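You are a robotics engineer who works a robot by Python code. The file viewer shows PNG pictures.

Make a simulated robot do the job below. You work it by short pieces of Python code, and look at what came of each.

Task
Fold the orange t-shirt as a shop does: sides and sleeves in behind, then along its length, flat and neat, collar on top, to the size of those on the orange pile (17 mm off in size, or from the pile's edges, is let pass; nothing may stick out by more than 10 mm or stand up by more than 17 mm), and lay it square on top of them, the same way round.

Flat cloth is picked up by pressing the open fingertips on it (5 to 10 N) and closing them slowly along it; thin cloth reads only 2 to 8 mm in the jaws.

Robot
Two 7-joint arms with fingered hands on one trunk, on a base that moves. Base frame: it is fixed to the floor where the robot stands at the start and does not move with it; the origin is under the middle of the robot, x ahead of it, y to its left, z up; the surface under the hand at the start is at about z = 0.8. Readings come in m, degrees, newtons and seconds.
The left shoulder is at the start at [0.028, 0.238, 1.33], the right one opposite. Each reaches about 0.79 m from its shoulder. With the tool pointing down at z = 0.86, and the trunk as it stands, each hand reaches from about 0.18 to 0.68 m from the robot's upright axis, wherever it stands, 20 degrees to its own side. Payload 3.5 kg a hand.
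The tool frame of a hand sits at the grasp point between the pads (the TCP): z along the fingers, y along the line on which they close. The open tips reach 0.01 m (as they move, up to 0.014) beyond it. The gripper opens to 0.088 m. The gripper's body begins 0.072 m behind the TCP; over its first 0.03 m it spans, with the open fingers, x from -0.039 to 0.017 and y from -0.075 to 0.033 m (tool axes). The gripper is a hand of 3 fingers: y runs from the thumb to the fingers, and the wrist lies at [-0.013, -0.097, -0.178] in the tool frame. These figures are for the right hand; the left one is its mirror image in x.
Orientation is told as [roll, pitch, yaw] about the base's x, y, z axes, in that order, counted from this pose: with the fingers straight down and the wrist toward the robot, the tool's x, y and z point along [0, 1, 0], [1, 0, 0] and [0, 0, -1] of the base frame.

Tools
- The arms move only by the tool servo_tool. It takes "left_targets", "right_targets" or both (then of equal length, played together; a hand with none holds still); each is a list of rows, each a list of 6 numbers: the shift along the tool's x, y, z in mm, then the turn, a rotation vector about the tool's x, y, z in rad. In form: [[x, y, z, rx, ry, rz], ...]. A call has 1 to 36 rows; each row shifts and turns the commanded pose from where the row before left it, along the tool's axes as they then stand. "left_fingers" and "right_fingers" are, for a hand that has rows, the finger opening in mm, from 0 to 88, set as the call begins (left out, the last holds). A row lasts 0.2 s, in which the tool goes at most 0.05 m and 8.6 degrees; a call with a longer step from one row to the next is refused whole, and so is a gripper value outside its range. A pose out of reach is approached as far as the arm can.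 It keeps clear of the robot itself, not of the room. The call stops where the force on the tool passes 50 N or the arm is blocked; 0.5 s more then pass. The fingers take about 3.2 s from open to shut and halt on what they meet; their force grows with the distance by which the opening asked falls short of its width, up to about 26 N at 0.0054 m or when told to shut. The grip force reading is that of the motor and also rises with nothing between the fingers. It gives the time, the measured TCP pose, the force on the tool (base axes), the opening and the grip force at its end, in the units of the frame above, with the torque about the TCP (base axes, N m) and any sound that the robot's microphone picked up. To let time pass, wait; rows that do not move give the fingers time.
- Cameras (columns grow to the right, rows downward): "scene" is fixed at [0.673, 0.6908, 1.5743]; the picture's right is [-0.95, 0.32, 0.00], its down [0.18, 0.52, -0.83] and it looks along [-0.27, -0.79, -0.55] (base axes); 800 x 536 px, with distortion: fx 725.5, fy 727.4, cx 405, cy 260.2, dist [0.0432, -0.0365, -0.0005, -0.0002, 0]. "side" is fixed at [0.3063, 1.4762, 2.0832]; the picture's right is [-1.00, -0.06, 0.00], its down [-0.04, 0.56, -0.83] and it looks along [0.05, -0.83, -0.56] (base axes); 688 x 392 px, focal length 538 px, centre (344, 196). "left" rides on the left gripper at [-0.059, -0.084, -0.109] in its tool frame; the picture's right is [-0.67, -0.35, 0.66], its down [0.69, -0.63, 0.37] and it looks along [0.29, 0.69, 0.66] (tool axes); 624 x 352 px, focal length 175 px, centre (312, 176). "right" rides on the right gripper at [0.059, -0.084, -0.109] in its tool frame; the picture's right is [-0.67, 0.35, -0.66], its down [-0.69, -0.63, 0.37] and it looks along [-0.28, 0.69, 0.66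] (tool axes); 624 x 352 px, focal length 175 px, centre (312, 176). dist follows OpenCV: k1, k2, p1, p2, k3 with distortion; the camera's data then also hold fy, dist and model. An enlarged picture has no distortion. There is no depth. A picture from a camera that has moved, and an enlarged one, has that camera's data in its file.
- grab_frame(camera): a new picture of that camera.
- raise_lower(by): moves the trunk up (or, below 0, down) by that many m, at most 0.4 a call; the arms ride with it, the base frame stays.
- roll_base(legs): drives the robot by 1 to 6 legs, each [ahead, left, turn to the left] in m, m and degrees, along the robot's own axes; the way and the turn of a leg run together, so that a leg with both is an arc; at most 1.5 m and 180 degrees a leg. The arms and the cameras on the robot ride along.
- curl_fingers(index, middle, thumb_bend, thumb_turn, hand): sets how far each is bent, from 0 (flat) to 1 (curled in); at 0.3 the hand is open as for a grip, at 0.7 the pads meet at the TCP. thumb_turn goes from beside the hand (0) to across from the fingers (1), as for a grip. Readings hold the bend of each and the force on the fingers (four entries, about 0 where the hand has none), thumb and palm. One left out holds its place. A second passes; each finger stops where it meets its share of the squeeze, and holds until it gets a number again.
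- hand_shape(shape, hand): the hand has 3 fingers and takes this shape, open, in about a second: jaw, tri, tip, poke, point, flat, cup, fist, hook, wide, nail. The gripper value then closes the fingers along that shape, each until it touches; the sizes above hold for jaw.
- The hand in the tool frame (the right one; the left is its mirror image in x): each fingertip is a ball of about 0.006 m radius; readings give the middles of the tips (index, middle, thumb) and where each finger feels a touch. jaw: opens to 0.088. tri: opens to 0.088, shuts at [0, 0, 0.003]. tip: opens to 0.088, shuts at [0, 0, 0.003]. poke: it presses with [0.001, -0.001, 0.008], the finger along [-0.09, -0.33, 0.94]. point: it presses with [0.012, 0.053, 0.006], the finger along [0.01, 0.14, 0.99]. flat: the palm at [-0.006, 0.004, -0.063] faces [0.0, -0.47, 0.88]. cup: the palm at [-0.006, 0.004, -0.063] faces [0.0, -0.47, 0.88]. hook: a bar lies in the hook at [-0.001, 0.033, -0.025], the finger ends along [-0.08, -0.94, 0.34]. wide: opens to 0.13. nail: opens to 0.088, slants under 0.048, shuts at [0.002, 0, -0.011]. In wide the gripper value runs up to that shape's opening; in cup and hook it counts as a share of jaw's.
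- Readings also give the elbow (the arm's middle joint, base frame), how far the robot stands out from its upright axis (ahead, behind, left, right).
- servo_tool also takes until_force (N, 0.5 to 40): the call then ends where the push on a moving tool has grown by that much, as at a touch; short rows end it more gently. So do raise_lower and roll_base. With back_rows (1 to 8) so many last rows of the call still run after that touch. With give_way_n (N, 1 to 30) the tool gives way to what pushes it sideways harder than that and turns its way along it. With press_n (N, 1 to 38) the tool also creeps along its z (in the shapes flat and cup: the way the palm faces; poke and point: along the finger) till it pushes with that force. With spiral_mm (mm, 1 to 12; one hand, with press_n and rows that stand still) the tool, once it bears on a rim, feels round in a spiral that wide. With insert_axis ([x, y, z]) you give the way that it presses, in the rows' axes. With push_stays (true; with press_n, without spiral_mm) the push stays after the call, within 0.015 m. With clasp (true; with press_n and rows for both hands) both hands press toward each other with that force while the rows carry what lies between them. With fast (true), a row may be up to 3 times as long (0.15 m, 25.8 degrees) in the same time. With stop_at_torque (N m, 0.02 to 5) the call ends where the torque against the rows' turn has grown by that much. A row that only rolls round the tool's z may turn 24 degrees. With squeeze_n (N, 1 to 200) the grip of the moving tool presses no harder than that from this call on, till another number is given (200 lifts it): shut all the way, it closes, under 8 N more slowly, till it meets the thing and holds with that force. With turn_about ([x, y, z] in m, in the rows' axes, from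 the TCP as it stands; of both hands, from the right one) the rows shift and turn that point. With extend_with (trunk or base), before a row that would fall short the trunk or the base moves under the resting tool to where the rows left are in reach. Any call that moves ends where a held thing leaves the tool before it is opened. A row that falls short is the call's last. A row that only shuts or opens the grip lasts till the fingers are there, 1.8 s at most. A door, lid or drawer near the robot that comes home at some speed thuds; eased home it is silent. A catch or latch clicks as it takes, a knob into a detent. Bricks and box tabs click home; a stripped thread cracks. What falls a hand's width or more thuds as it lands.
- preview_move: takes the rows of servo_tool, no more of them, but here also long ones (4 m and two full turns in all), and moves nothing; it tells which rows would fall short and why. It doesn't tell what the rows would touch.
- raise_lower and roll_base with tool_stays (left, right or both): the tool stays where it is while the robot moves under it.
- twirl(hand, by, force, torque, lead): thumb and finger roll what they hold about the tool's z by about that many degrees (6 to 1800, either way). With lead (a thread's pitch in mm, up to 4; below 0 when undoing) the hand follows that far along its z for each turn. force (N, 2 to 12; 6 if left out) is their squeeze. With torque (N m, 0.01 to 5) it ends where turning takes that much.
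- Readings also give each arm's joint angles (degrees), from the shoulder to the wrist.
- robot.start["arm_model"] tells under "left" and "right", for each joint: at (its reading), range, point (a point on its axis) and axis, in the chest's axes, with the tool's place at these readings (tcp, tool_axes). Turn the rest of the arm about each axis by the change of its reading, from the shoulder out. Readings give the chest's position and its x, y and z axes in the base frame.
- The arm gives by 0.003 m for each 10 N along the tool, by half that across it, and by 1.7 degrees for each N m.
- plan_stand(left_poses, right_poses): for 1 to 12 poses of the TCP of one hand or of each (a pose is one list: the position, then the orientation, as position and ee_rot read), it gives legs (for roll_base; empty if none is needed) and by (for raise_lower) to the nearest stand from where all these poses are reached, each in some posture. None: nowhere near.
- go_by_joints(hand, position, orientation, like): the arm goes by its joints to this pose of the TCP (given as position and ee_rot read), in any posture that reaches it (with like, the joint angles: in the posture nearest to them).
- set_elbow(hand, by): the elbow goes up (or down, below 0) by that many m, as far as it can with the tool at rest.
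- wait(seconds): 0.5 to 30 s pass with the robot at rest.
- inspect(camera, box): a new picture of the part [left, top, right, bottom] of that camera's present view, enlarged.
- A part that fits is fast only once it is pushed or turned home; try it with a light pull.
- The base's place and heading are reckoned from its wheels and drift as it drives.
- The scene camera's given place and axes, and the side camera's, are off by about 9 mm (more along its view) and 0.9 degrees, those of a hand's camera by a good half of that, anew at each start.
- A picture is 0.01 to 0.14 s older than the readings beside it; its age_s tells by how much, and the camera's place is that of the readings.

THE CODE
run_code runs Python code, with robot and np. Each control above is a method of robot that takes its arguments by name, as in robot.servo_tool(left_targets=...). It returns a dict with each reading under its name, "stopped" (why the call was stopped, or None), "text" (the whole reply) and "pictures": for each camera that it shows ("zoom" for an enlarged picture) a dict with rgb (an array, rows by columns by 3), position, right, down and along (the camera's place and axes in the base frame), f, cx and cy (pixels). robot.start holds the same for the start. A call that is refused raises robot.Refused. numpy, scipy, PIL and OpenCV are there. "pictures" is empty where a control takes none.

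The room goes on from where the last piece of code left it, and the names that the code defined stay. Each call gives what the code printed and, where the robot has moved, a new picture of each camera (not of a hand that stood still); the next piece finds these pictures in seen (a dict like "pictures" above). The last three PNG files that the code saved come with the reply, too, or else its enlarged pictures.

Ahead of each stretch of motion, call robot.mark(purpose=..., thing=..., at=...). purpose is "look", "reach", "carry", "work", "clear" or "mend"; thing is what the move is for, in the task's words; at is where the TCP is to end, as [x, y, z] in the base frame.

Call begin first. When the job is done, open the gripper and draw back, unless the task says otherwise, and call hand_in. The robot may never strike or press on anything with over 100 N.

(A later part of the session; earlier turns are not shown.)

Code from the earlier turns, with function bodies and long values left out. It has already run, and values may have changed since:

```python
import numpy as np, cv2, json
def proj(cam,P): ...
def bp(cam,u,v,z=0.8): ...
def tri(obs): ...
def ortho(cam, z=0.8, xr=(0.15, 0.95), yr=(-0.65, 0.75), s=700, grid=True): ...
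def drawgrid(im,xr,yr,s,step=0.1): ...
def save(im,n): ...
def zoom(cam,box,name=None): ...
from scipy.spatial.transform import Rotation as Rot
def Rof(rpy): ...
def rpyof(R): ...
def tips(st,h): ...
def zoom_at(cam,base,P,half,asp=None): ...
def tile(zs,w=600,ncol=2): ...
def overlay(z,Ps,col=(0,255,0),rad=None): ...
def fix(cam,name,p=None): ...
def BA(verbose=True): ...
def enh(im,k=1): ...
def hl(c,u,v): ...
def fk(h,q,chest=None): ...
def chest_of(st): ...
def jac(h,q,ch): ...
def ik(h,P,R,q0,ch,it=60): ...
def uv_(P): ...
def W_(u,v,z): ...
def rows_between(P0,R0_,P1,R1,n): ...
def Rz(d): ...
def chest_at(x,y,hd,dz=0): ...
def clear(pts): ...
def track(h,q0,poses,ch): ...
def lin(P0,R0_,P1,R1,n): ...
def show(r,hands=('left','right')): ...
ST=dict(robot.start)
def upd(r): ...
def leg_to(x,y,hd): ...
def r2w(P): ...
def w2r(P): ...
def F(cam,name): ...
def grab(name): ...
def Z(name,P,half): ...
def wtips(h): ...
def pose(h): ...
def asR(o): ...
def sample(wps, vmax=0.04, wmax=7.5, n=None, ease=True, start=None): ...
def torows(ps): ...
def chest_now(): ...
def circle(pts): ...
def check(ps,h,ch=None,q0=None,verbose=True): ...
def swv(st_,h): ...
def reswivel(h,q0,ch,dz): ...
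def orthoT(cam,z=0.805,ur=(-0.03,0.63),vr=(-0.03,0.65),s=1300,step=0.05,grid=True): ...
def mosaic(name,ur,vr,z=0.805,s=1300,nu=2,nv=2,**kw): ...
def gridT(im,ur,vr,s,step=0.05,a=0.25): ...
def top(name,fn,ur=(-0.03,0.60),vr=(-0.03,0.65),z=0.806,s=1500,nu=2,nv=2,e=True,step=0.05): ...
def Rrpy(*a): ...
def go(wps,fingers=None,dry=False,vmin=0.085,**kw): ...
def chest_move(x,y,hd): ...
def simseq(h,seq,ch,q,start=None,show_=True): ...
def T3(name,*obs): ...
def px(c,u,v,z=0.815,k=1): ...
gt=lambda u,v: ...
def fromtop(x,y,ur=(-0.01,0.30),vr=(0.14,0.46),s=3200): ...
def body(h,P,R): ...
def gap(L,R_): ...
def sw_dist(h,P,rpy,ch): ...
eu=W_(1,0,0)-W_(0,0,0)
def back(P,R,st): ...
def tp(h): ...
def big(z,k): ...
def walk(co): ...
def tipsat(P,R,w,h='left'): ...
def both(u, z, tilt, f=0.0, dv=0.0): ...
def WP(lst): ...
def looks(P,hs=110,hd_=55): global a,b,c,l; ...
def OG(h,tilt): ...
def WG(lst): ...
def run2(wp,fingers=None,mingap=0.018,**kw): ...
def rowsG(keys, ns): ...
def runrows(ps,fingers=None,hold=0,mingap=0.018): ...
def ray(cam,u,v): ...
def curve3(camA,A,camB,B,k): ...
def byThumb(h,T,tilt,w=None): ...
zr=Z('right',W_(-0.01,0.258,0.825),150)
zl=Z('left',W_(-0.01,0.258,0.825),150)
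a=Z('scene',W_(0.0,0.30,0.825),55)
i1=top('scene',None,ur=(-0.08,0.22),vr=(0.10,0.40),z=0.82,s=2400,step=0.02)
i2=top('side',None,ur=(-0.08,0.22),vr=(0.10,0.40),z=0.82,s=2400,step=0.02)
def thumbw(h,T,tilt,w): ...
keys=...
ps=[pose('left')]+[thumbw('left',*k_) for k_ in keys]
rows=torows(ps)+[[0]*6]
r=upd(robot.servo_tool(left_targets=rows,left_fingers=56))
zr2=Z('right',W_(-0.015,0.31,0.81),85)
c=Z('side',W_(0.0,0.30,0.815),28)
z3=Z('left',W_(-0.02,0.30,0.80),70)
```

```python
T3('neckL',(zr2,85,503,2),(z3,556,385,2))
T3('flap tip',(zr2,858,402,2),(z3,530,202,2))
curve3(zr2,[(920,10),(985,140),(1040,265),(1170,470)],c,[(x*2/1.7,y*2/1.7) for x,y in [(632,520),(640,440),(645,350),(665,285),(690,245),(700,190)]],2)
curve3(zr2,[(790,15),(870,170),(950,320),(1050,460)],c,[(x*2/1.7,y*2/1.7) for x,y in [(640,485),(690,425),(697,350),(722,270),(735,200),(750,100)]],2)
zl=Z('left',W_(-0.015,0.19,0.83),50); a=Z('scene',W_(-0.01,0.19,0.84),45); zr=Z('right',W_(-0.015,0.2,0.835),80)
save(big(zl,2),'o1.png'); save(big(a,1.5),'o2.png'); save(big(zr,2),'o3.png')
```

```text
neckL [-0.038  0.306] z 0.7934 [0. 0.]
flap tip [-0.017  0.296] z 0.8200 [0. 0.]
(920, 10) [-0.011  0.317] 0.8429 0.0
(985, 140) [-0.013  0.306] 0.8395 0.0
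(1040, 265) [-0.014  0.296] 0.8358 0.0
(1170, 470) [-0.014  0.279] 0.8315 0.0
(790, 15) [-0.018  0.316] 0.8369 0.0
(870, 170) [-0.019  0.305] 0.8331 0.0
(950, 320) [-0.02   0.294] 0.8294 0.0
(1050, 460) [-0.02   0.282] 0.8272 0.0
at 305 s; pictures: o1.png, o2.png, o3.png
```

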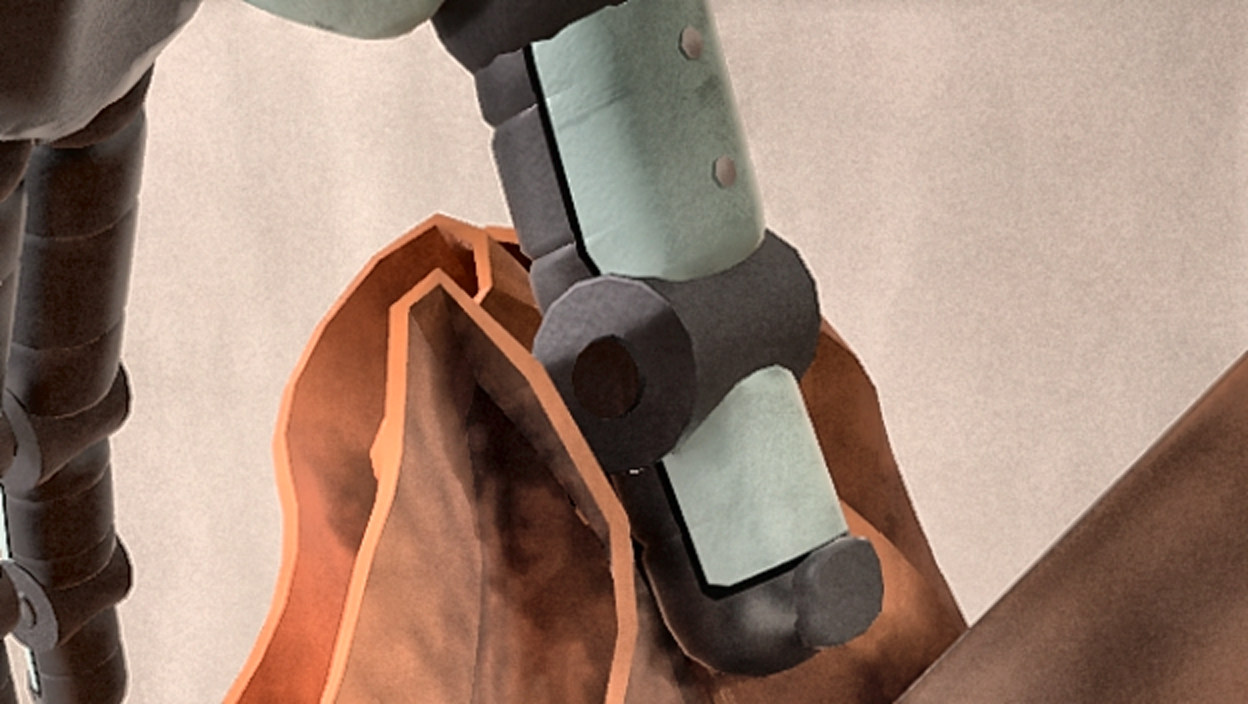

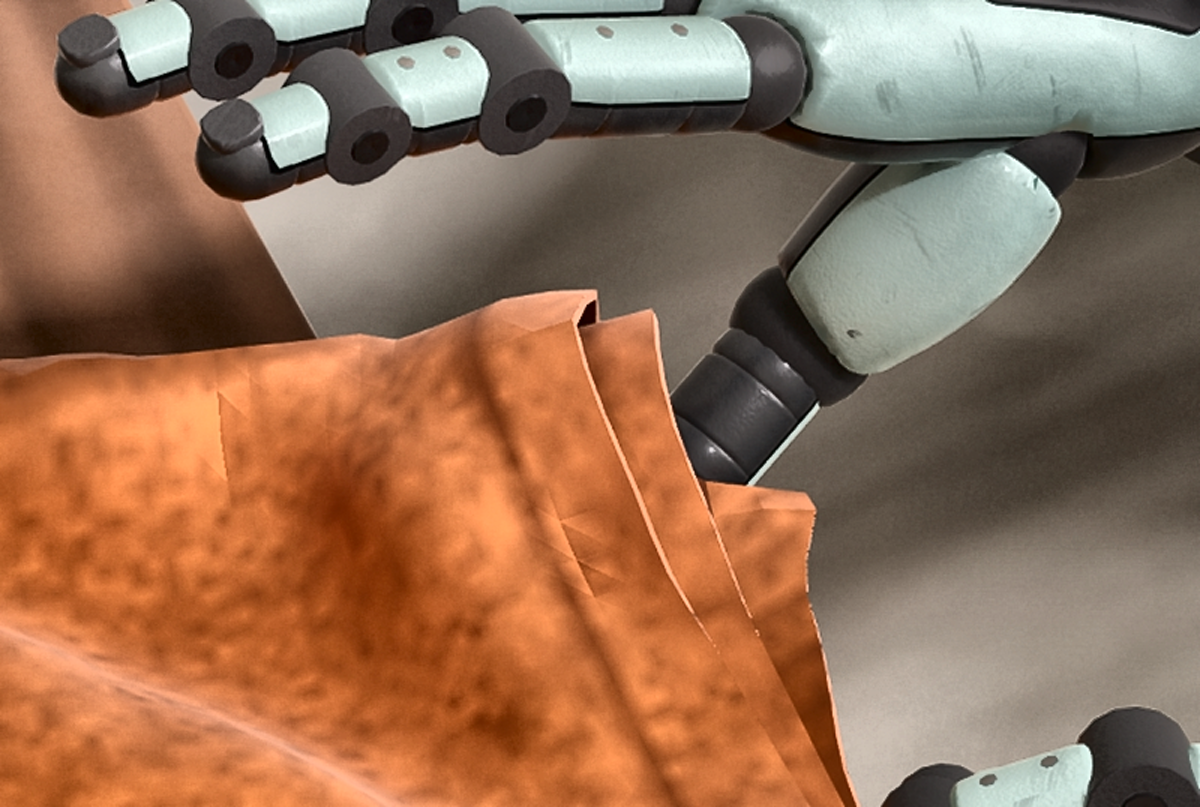

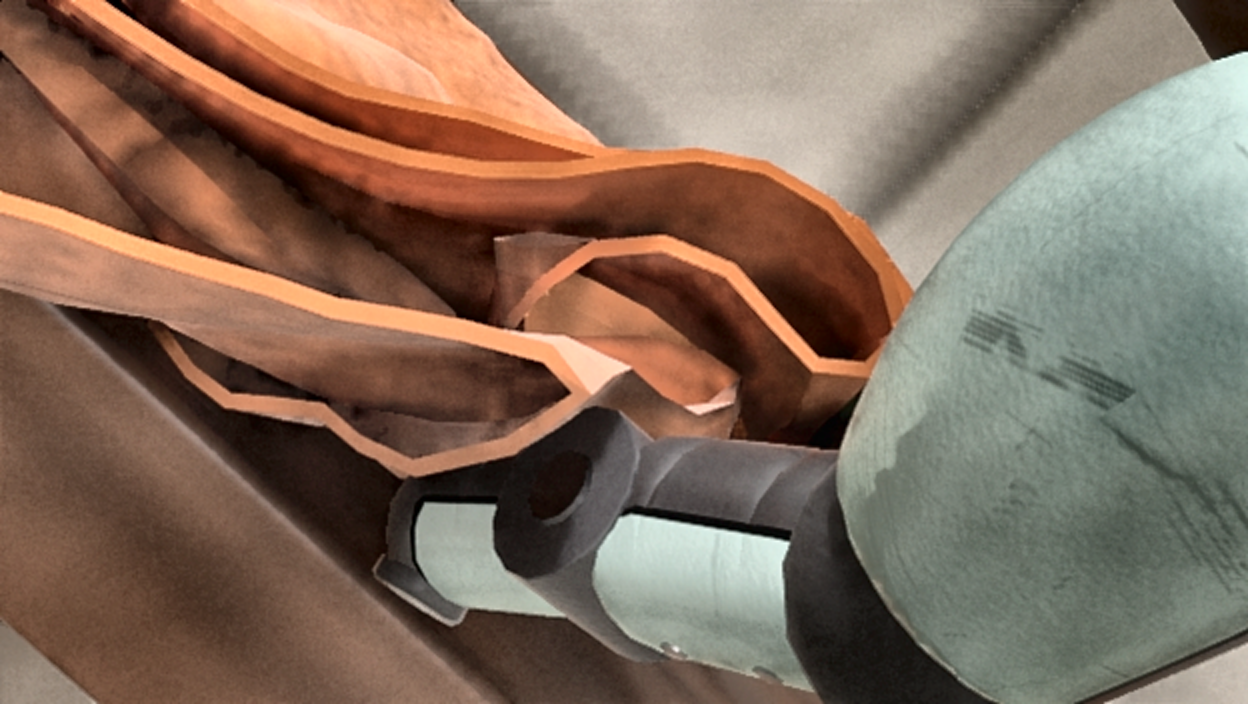

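```python
P0,R0r=pose('right'); tth=np.array(ST['right_fingertips'][2]); T0=P0+R0r@tth
def rtry(tilt,lean,yaw,n=6,T=None,pv=True):
    T=T0 if T is None else T
    R=Rz(yaw)@Rot.from_rotvec(eu*np.radians(lean)).as_matrix()@OG('right',tilt)
    rv=Rot.from_matrix(R0r.T@R).as_rotvec(); ps=[]
    for i in range(n+1):
        Ri=R0r@Rot.from_rotvec(rv*i/n).as_matrix(); ps.append((T0+(T-T0)*i/n-Ri@tth,Ri))
    o=check(ps,'right',verbose=False)
    s=robot.preview_move(right_targets=torows(ps))['text'].split('\n')[0] if pv else ''
    print(tilt,lean,yaw,'q',o[-1][0].round(),'elbow v',[round(float(uv_(x[2][3])[1]),3) for x in o],'err %.4f'%max(x[1] for x in o),'gap',gap(pose('left'),ps[-1])[0],s[:60]); return ps
for tl,ln,yw in ((55,0,0),(62,0,0),(68,0,0),(65,0,-5),(65,0,5),(65,6,0),(65,-6,0),(65,0,-10)): rtry(tl,ln,yw)
```

```text
55 0 0 q [ 10.  31. -22.  94.  41.   8. -17.] elbow v [0.121, 0.118, 0.114, 0.111, 0.108, 0.105] err 0.0000 gap 0.065 every row is in reach
62 0 0 q [ 11.  33. -27.  90.  36.  23. -19.] elbow v [0.119, 0.112, 0.107, 0.102, 0.099, 0.097] err 0.0000 gap 0.052 every row is in reach
68 0 0 q [ 12.  33. -31.  86.  31.  34. -20.] elbow v [0.116, 0.108, 0.101, 0.097, 0.095, 0.096] err 0.0000 gap 0.042 every row is in reach
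65 0 -5 q [  8.  26. -23.  90.  32.  24. -22.] elbow v [0.125, 0.125, 0.125, 0.125, 0.126, 0.127] err 0.0000 gap 0.038 every row is in reach
65 0 5 q [ 16.  39. -36.  86.  34.  34. -15.] elbow v [0.11, 0.096, 0.084, 0.076, 0.071, 0.069] err 0.0000 gap 0.056 every row is in reach
65 6 0 q [ 12.  33. -30.  87.  35.  31. -16.] elbow v [0.117, 0.109, 0.102, 0.097, 0.095, 0.095] err 0.0000 gap 0.049 every row is in reach
65 -6 0 q [ 11.  33. -28.  90.  32.  26. -22.] elbow v [0.118, 0.112, 0.106, 0.101, 0.098, 0.097] err 0.0000 gap 0.045 every row is in reach
65 0 -10 q [  6.  19. -17.  91.  29.  21. -25.] elbow v [0.132, 0.139, 0.146, 0.151, 0.157, 0.163] err 0.0000 gap 0.031 every row is in reach
at 305 s; pictures: scene, side
```

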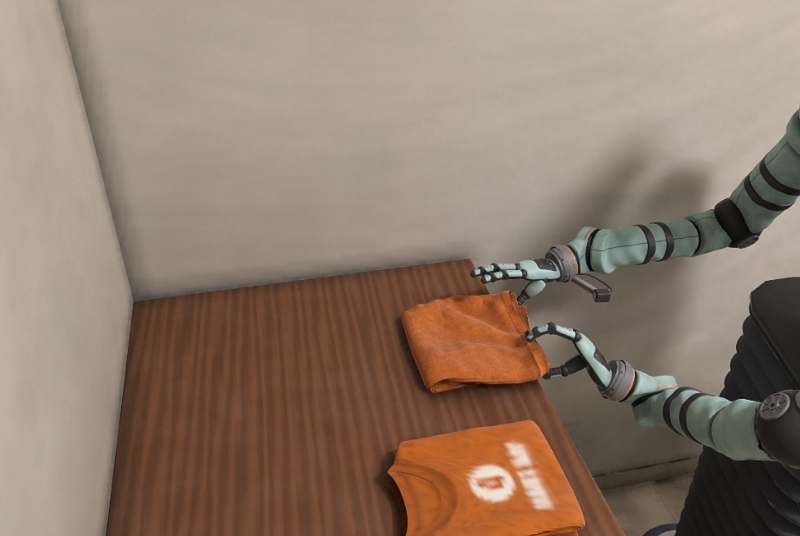

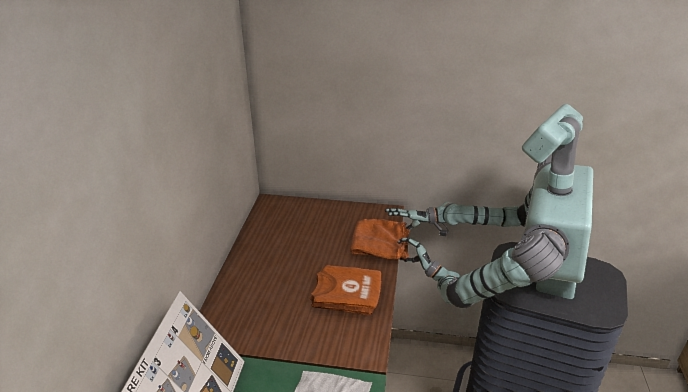

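```python
psR=rtry(66,5,-6,n=6,T=W_(-0.008,0.197,0.809))
keys=[((-0.011,0.312,0.784),79,54),((-0.011,0.312,0.789),78,48.5),((-0.011,0.312,0.794),77,43),((-0.0105,0.312,0.799),76,39),((-0.010,0.312,0.802),75,38),((-0.010,0.312,0.804),74,38)]
psL=[pose('left')]+[thumbw('left',*k_) for k_ in keys]
print('final gap',gap(thumbw('left',(-0.001,0.313,0.811),64,0),(W_(-0.008,0.197,0.82),psR[-1][1])))
r=runrows({'left':psL,'right':psR},{'left':38},hold=1)
print(tp('left'),tp('right'))
looks(W_(0.02,0.26,0.82))
```

```text
66 5 -6 q [  8.  25. -23.  88.  32.  29. -21.] elbow v [0.125, 0.126, 0.126, 0.127, 0.129, 0.132] err 0.0000 gap 0.034 every row is in reach
final gap (0.01, (14, 14))
gap 0.018 elbow v 0.125 every row is in reach
Traceback (most recent call last):
  File "code192", line 5, in <module>
    r=runrows({'left':psL,'right':psR},{'left':38},hold=1)
  File "code144", line 16, in runrows
    assert pv['text'].startswith('every row') and gs>mingap and mv>0.09
           ^^^^^^^^^^^^^^^^^^^^^^^^^^^^^^^^^^^^^^^^^^^^^^^^^^^^^^^^^^^^
AssertionError
at 305 s; pictures: scene, side
```

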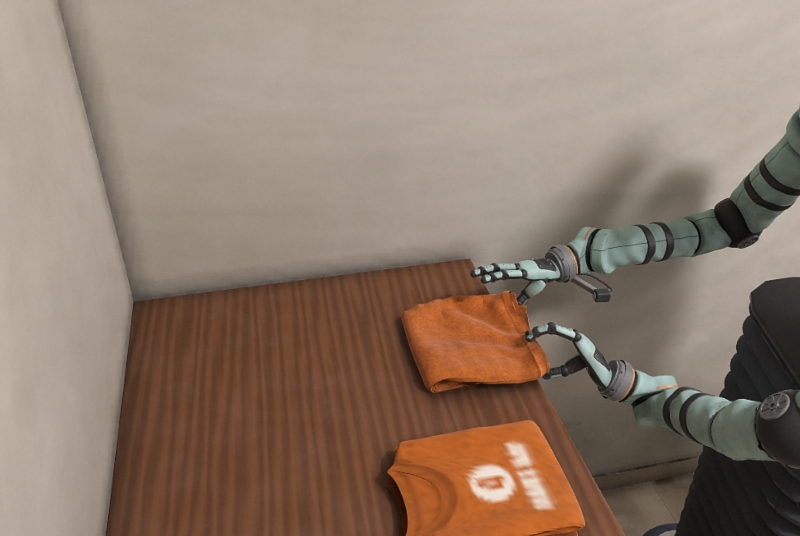

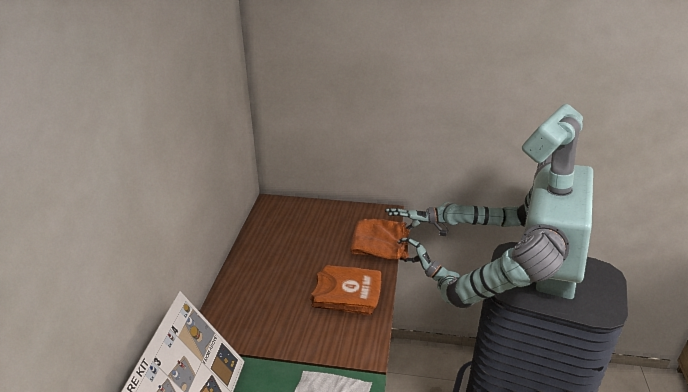

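```python
def thumbw(h,T,tilt,w,yaw=0,lean=0):
    R=Rz(yaw)@Rot.from_rotvec(eu*np.radians(lean)).as_matrix()@OG(h,tilt); t_=np.array([0,-(w/2000+0.0062),0.0015 if w>75 else 0.0027]); return (W_(*T)-R@t_,R)
for yr,lr,yl in ((-3,0,0),(-3,0,-5),(-3,3,-6),(-2,3,-5),(-4,0,-6)):
    psR=rtry(65,lr,yr,n=6,T=W_(-0.008,0.197,0.809),pv=False)
    print('   ',yl,gap(thumbw('left',(-0.010,0.313,0.804),74,38,yl),psR[-1]),gap(thumbw('left',(-0.001,0.314,0.811),64,0,yl),thumbw('right',(-0.008,0.197,0.811),65,0,yr,lr)))
```

```text
65 0 -3 q [  9.  29. -26.  89.  33.  27. -21.] elbow v [0.122, 0.119, 0.116, 0.114, 0.113, 0.114] err 0.0000 gap 0.039 
    0 (0.025, (14, 14)) (0.021, (14, 14))
65 0 -3 q [  9.  29. -26.  89.  33.  27. -21.] elbow v [0.122, 0.119, 0.116, 0.114, 0.113, 0.114] err 0.0000 gap 0.039 
    -5 (0.037, (14, 14)) (0.035, (14, 14))
65 3 -3 q [ 10.  29. -26.  88.  33.  28. -20.] elbow v [0.122, 0.118, 0.115, 0.113, 0.112, 0.113] err 0.0000 gap 0.04 
    -6 (0.04, (14, 14)) (0.036, (14, 14))
65 3 -2 q [ 10.  30. -27.  88.  34.  29. -19.] elbow v [0.12, 0.115, 0.111, 0.108, 0.107, 0.107] err 0.0000 gap 0.042 
    -5 (0.039, (14, 14)) (0.036, (14, 14))
65 0 -4 q [  9.  28. -24.  89.  32.  26. -22.] elbow v [0.123, 0.122, 0.12, 0.119, 0.119, 0.121] err 0.0000 gap 0.038 
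    -6 (0.037, (14, 14)) (0.035, (14, 14))
at 305 s; pictures: none, as the robot has not moved
```

```python
psR=rtry(65,2,-4,n=6,T=W_(-0.008,0.197,0.809))
keys=[((-0.011,0.312,0.784),79,54,-1),((-0.011,0.312,0.789),78,48.5,-2),((-0.011,0.313,0.794),77,43,-3),((-0.0105,0.313,0.799),76,39,-4),((-0.010,0.313,0.802),75,38,-5),((-0.010,0.313,0.804),74,38,-6)]
psL=[pose('left')]+[thumbw('left',*k_) for k_ in keys]
r=runrows({'left':psL,'right':psR},{'left':38},hold=1)
print(tp('left'),tp('right'))
looks(W_(0.02,0.26,0.82))
```

```text
65 2 -4 q [  9.  28. -25.  89.  33.  27. -21.] elbow v [0.123, 0.121, 0.119, 0.118, 0.119, 0.12] err 0.0000 gap 0.038 every row is in reach
gap 0.037 elbow v 0.118 every row is in reach
t 307.2 stopped None base [-0.2434, 0.1685, -17.9] chest [-0.2383, 0.1688, 1.1708]
left [0.2064, -0.0578, 0.829] [26.3, -70.5, -56.2] F [2.9, -3.4, -0.3] w 0.0374 g 0.1 ff [0.0, 0.0, 0.1, 0.1, 0.1, 0.0] q [50.4, 8.6, -92.5, 68.1, -41.2, -96.6, 144.6] el [0.072, 0.304, 0.947] el_v 0.655
right [0.2045, -0.1721, 0.833] [-1.0, -65.3, 1.4] F [1.4, -0.9, 1.4] w 0.0931 g 0.0 ff [0.0, 0.1, 0.0, 0.1, 0.1, 0.0] q [8.5, 27.9, -24.8, 90.0, 34.8, 26.6, -22.7] el [-0.276, -0.205, 0.896] el_v 0.118
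   left joints allow a turn about the tool's z of : [120.0, -40.0]
   right joints allow a turn about the tool's z of : [40.0, -360.0]
   stops so far : 1
[[-0.0003, 0.2953, 0.8504], [0.0052, 0.3079, 0.8536], [-0.0108, 0.3136, 0.804]] [[0.014, 0.206, 0.9149], [0.023, 0.1874, 0.921], [-0.0079, 0.1975, 0.8096]]
at 307 s; pictures: scene, right, left, side, o1.png, o3.png, o2.png
```

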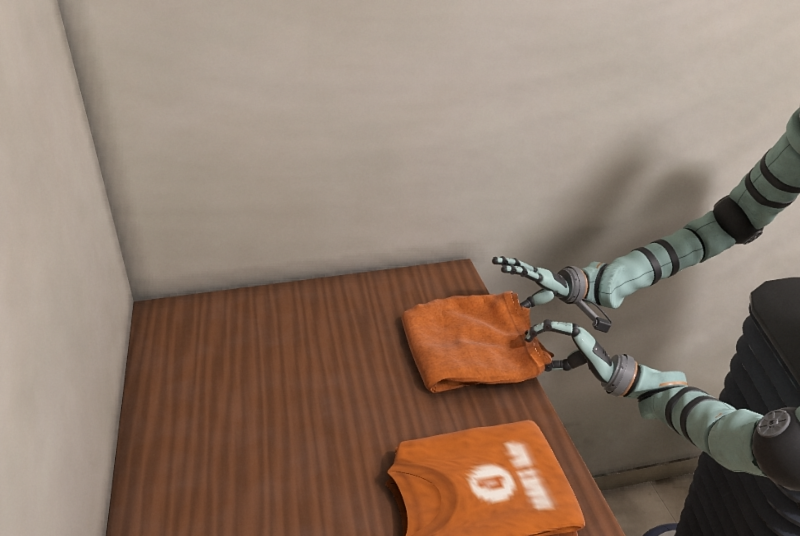

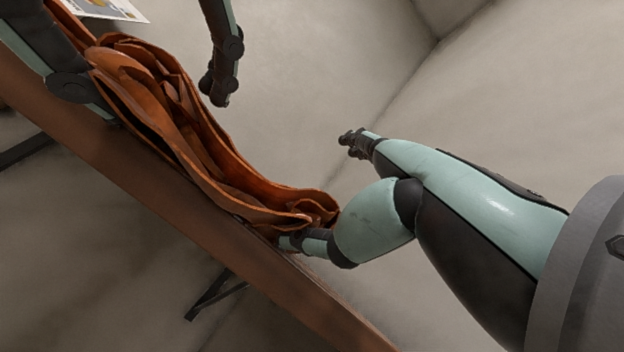

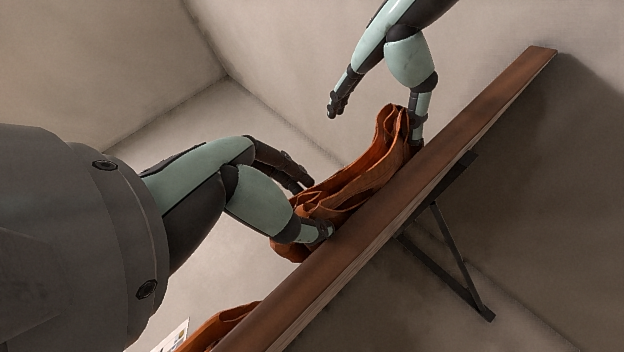

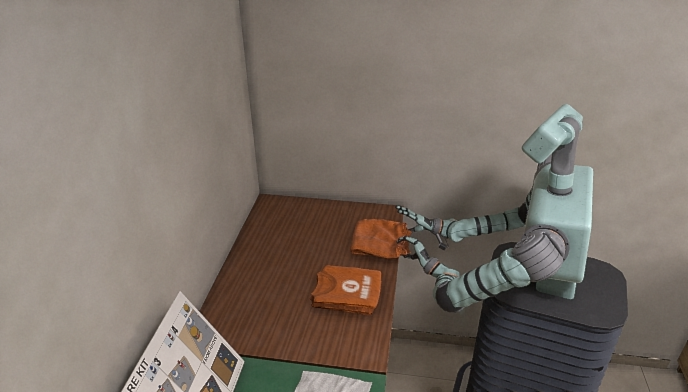

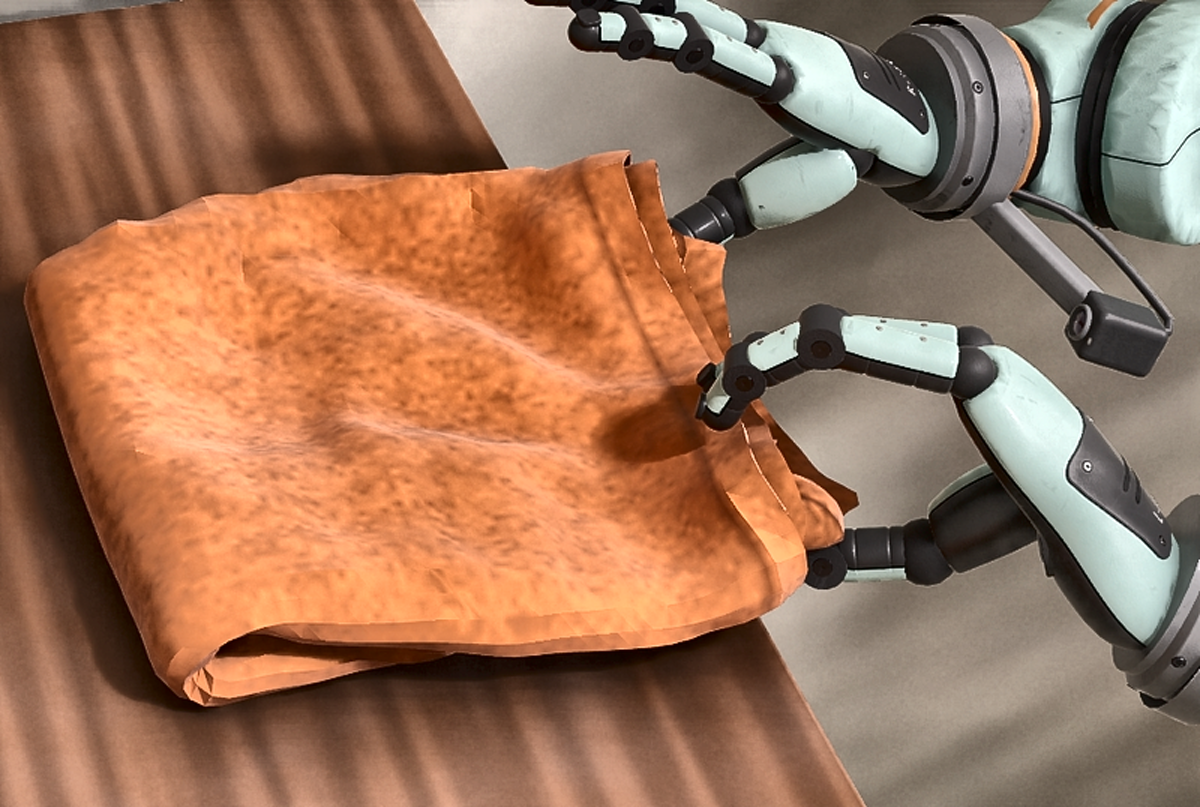

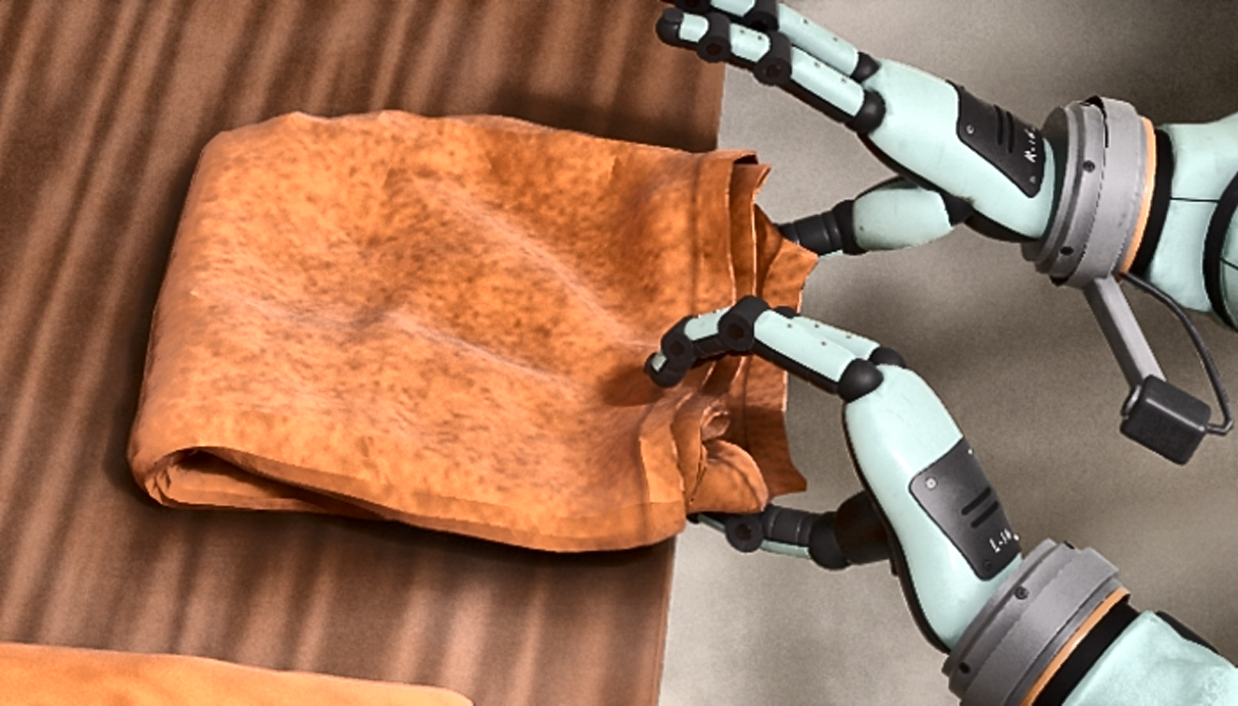

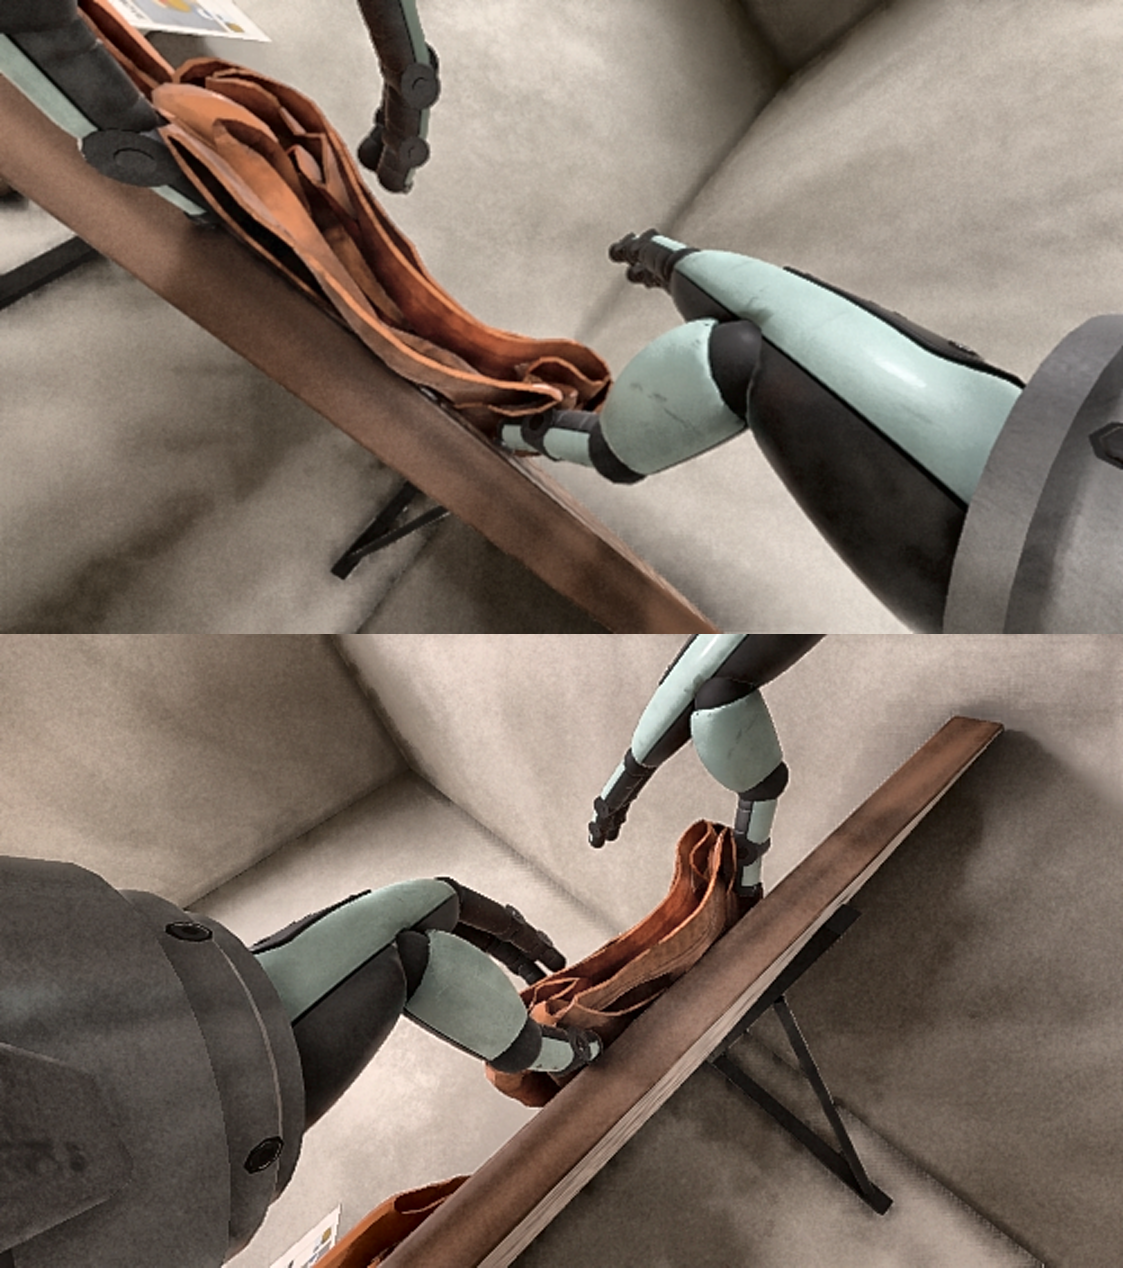

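```python
c=Z('side',W_(0.0,0.305,0.84),20); a=Z('scene',W_(0.0,0.305,0.84),36)
save(big(c,1.7),'o1.png'); save(big(a,1.5),'o2.png')
zr2=Z('right',W_(-0.005,0.305,0.835),70); save(big(zr2,2),'o3.png')
```

```text
at 307 s; pictures: o1.png, o2.png, o3.png
```

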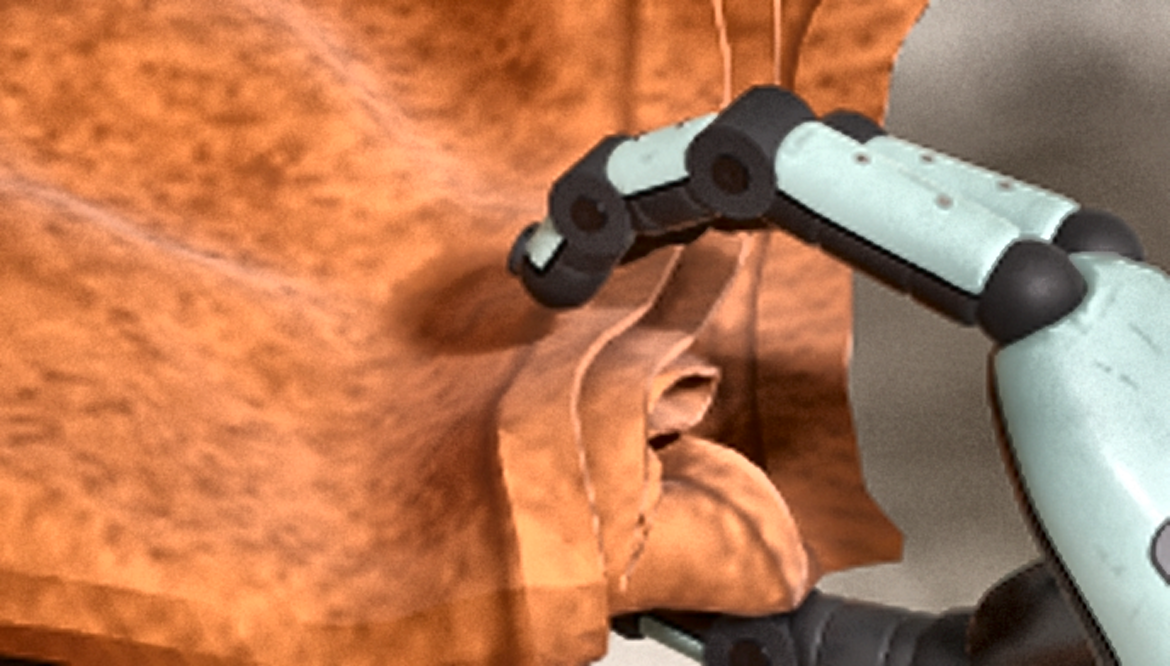

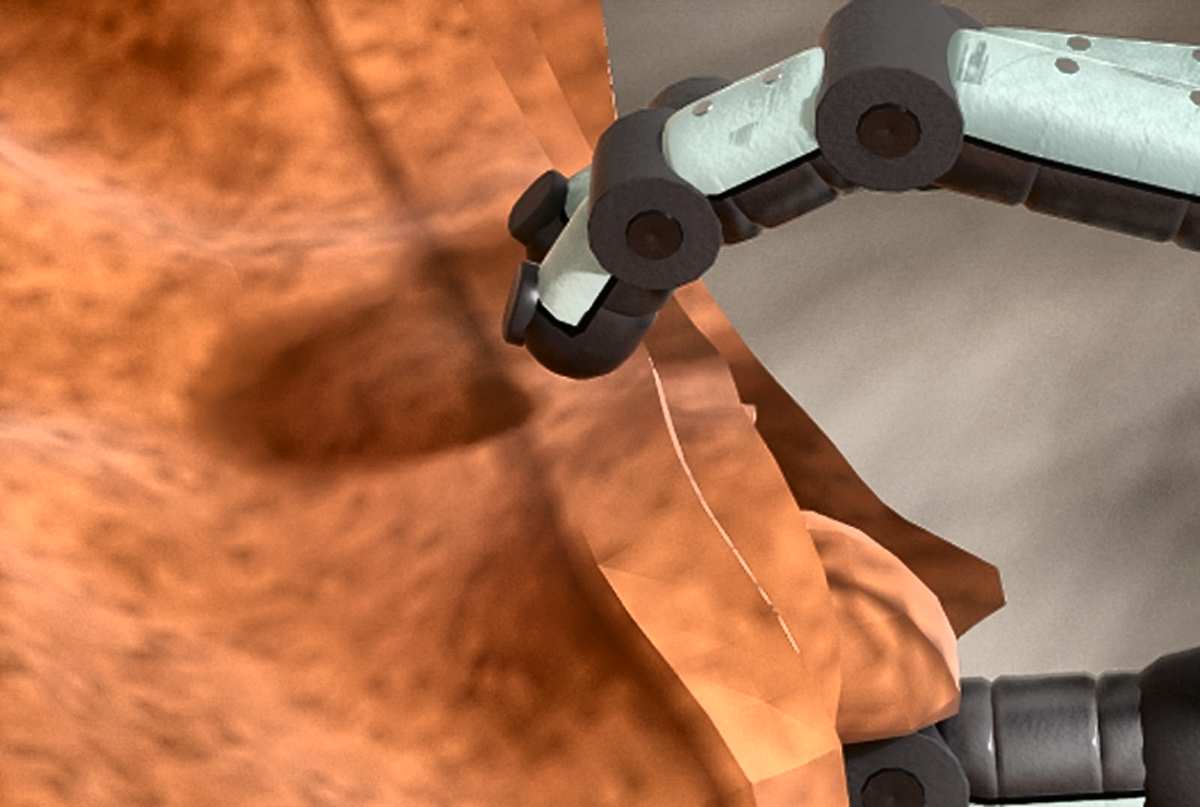

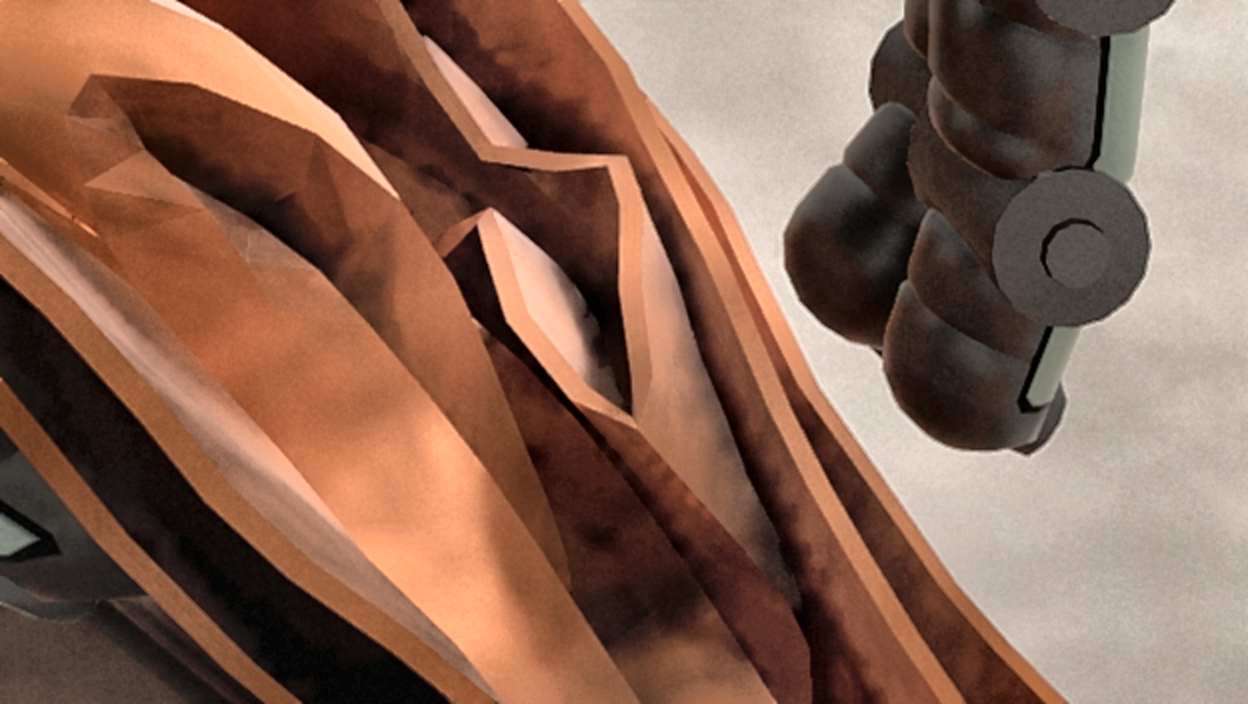

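```python
r=upd(robot.curl_fingers(index=0.54,middle=0.54,hand='right'))
print(ST['right_bend'],ST['right_fingertips'],ST['right_width'],tp('right'))
a=Z('scene',W_(-0.005,0.195,0.84),40); save(big(a,1.5),'o1.png')
c=Z('side',W_(-0.005,0.195,0.84),22); save(big(c,1.7),'o2.png')
```

```text
[0.39, 0.42, 0.45, 1.0] [[0.0064, 0.0356, 0.0056], [-0.0098, 0.0337, 0.0078], [-0.0002, -0.0257, 0.0037]] 0.0468 [[0.0203, 0.2024, 0.863], [0.023, 0.1864, 0.8605], [-0.0064, 0.1929, 0.8082]]
at 309 s; pictures: scene, right, side, o1.png, o2.png
```

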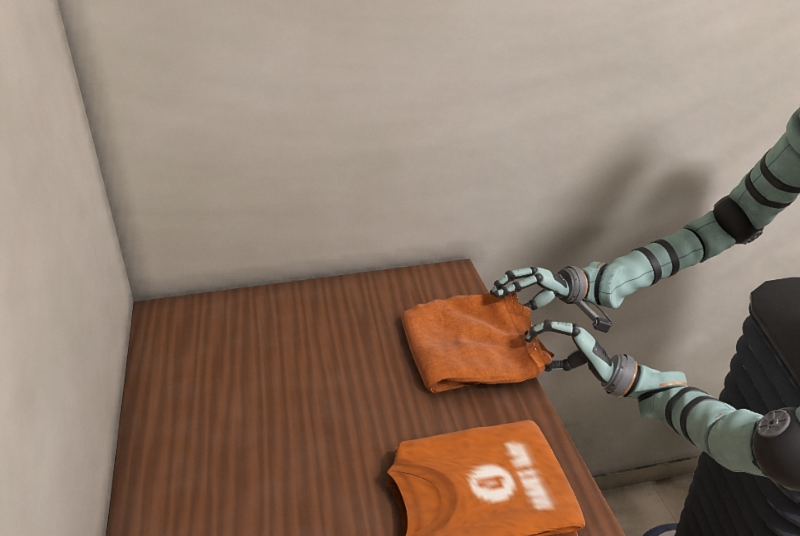

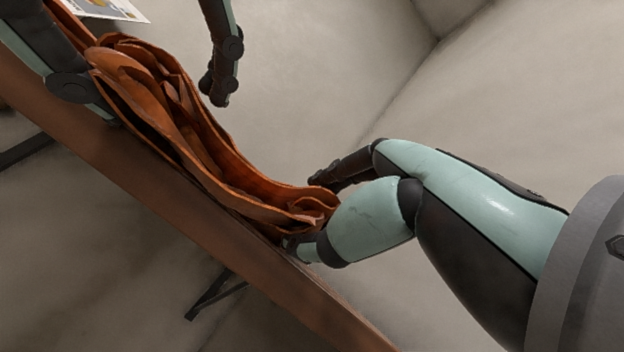

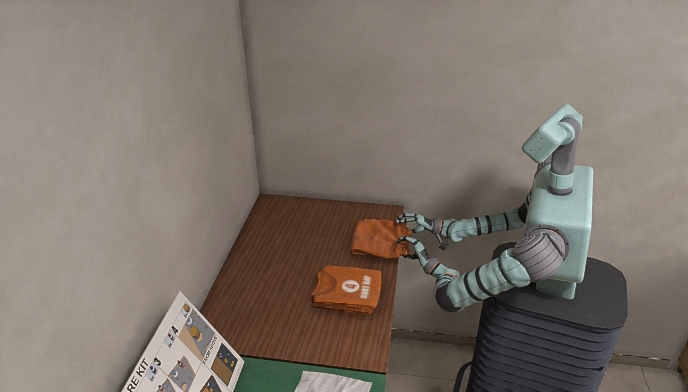

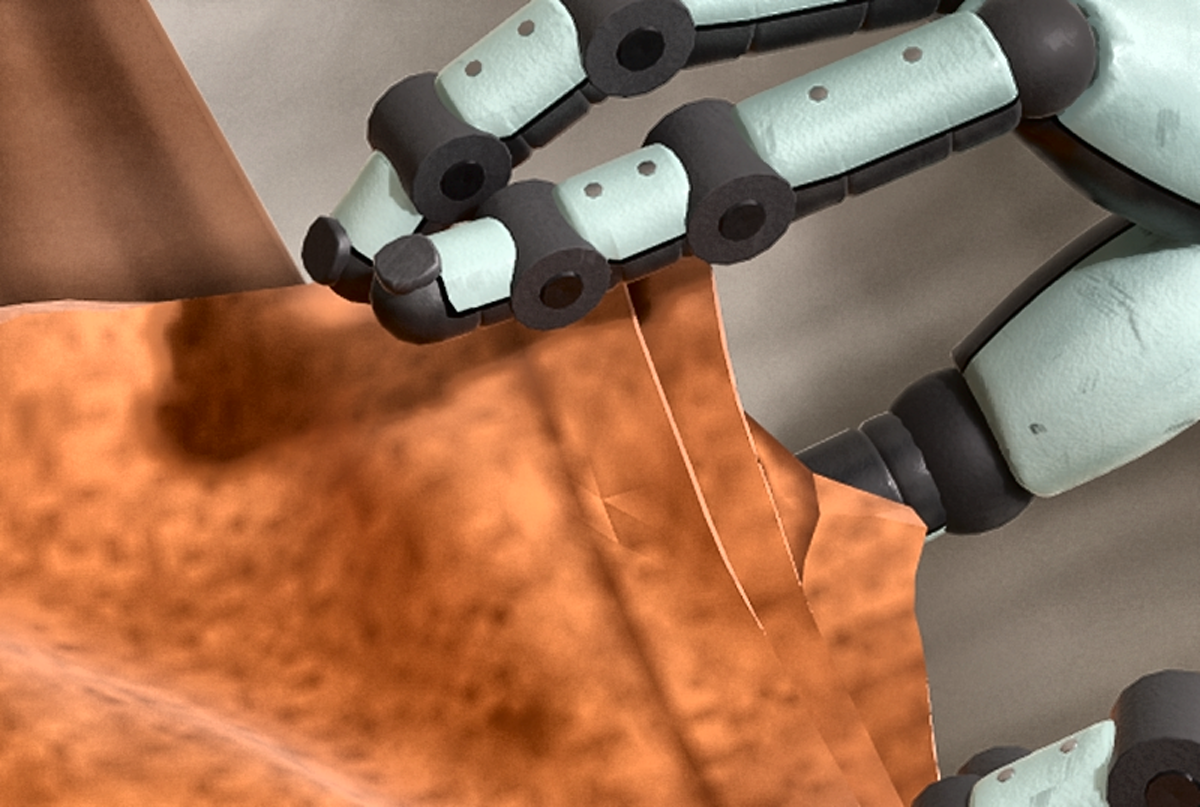

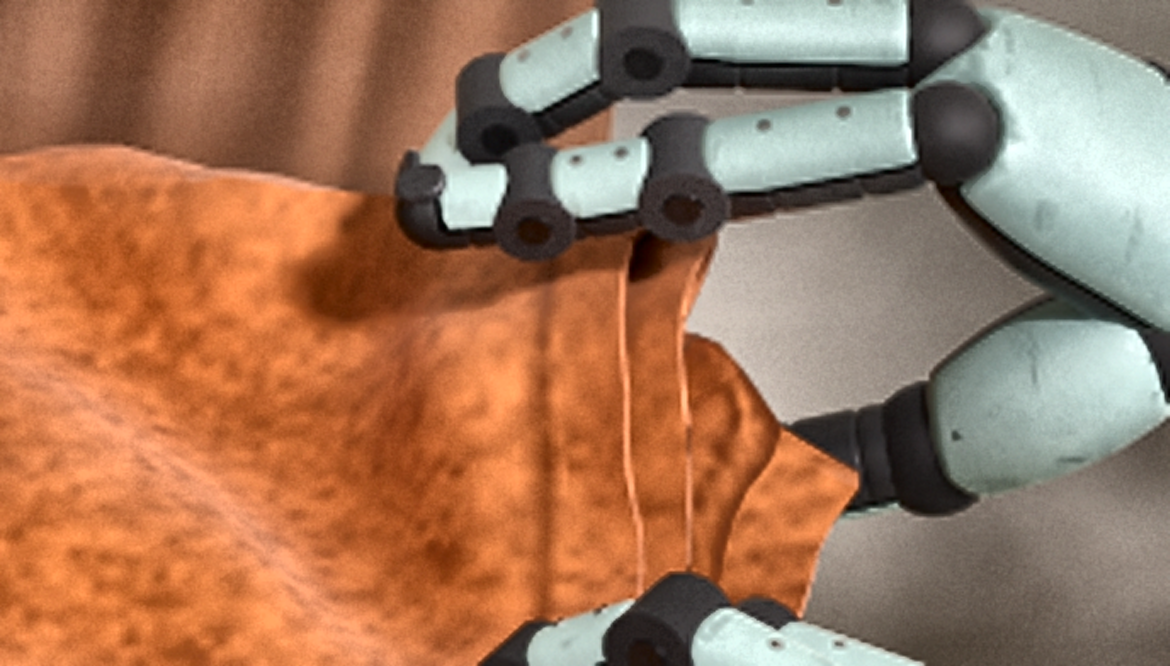

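```python
def linps(A,B,n):
    rv=Rot.from_matrix(A[1].T@B[1]).as_rotvec()
    return [(A[0]+(B[0]-A[0])*i/n,A[1]@Rot.from_rotvec(rv*i/n).as_matrix()) for i in range(n+1)]
EL=thumbw('left',(-0.003,0.313,0.8125),69,0,-6); ER=thumbw('right',(-0.010,0.195,0.812),67,0,-4,2)
psL=linps(pose('left'),EL,8)+[EL]; psR=linps(pose('right'),ER,9)
r=runrows({'left':psL,'right':psR},{'left':0,'right':0},hold=4)
print(tp('left'),tp('right'))
looks(W_(0.04,0.26,0.82))
```

```text
gap 0.035 elbow v 0.118 every row is in reach
t 311.7 stopped None base [-0.2434, 0.1685, -17.9] chest [-0.2384, 0.169, 1.1709]
left [0.2101, -0.0538, 0.819] [18.2, -66.8, -48.5] F [3.1, -2.7, 1.5] w 0.0 g 26.6 ff [0.0, 0.0, 0.0, 0.0, 0.0, 0.0] q [50.2, 10.0, -91.7, 70.5, -38.7, -93.6, 143.1] el [0.075, 0.311, 0.947] el_v 0.663
right [0.1938, -0.1705, 0.8188] [-2.3, -67.0, 3.1] F [1.0, -0.2, 2.4] w 0.0 g 13.6 ff [0.0, 0.0, 0.0, 0.1, 0.1, 0.0] q [8.3, 29.0, -27.6, 86.9, 30.9, 33.9, -22.3] el [-0.279, -0.208, 0.898] el_v 0.115
   left_mean force : [3.13, -2.71, 1.51]
   right_mean force : [0.89, -0.23, 2.3]
   left joints allow a turn about the tool's z of : [120.0, -40.0]
   right joints allow a turn about the tool's z of : [50.0, -360.0]
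   stops so far : 1
[[-0.0015, 0.3047, 0.8198], [0.0047, 0.3164, 0.8222], [-0.0049, 0.314, 0.8083]] [[-0.0051, 0.1994, 0.8202], [-0.0041, 0.185, 0.8191], [-0.0115, 0.1937, 0.8043]]
at 312 s; pictures: scene, right, left, side, o1.png, o3.png, o2.png
```

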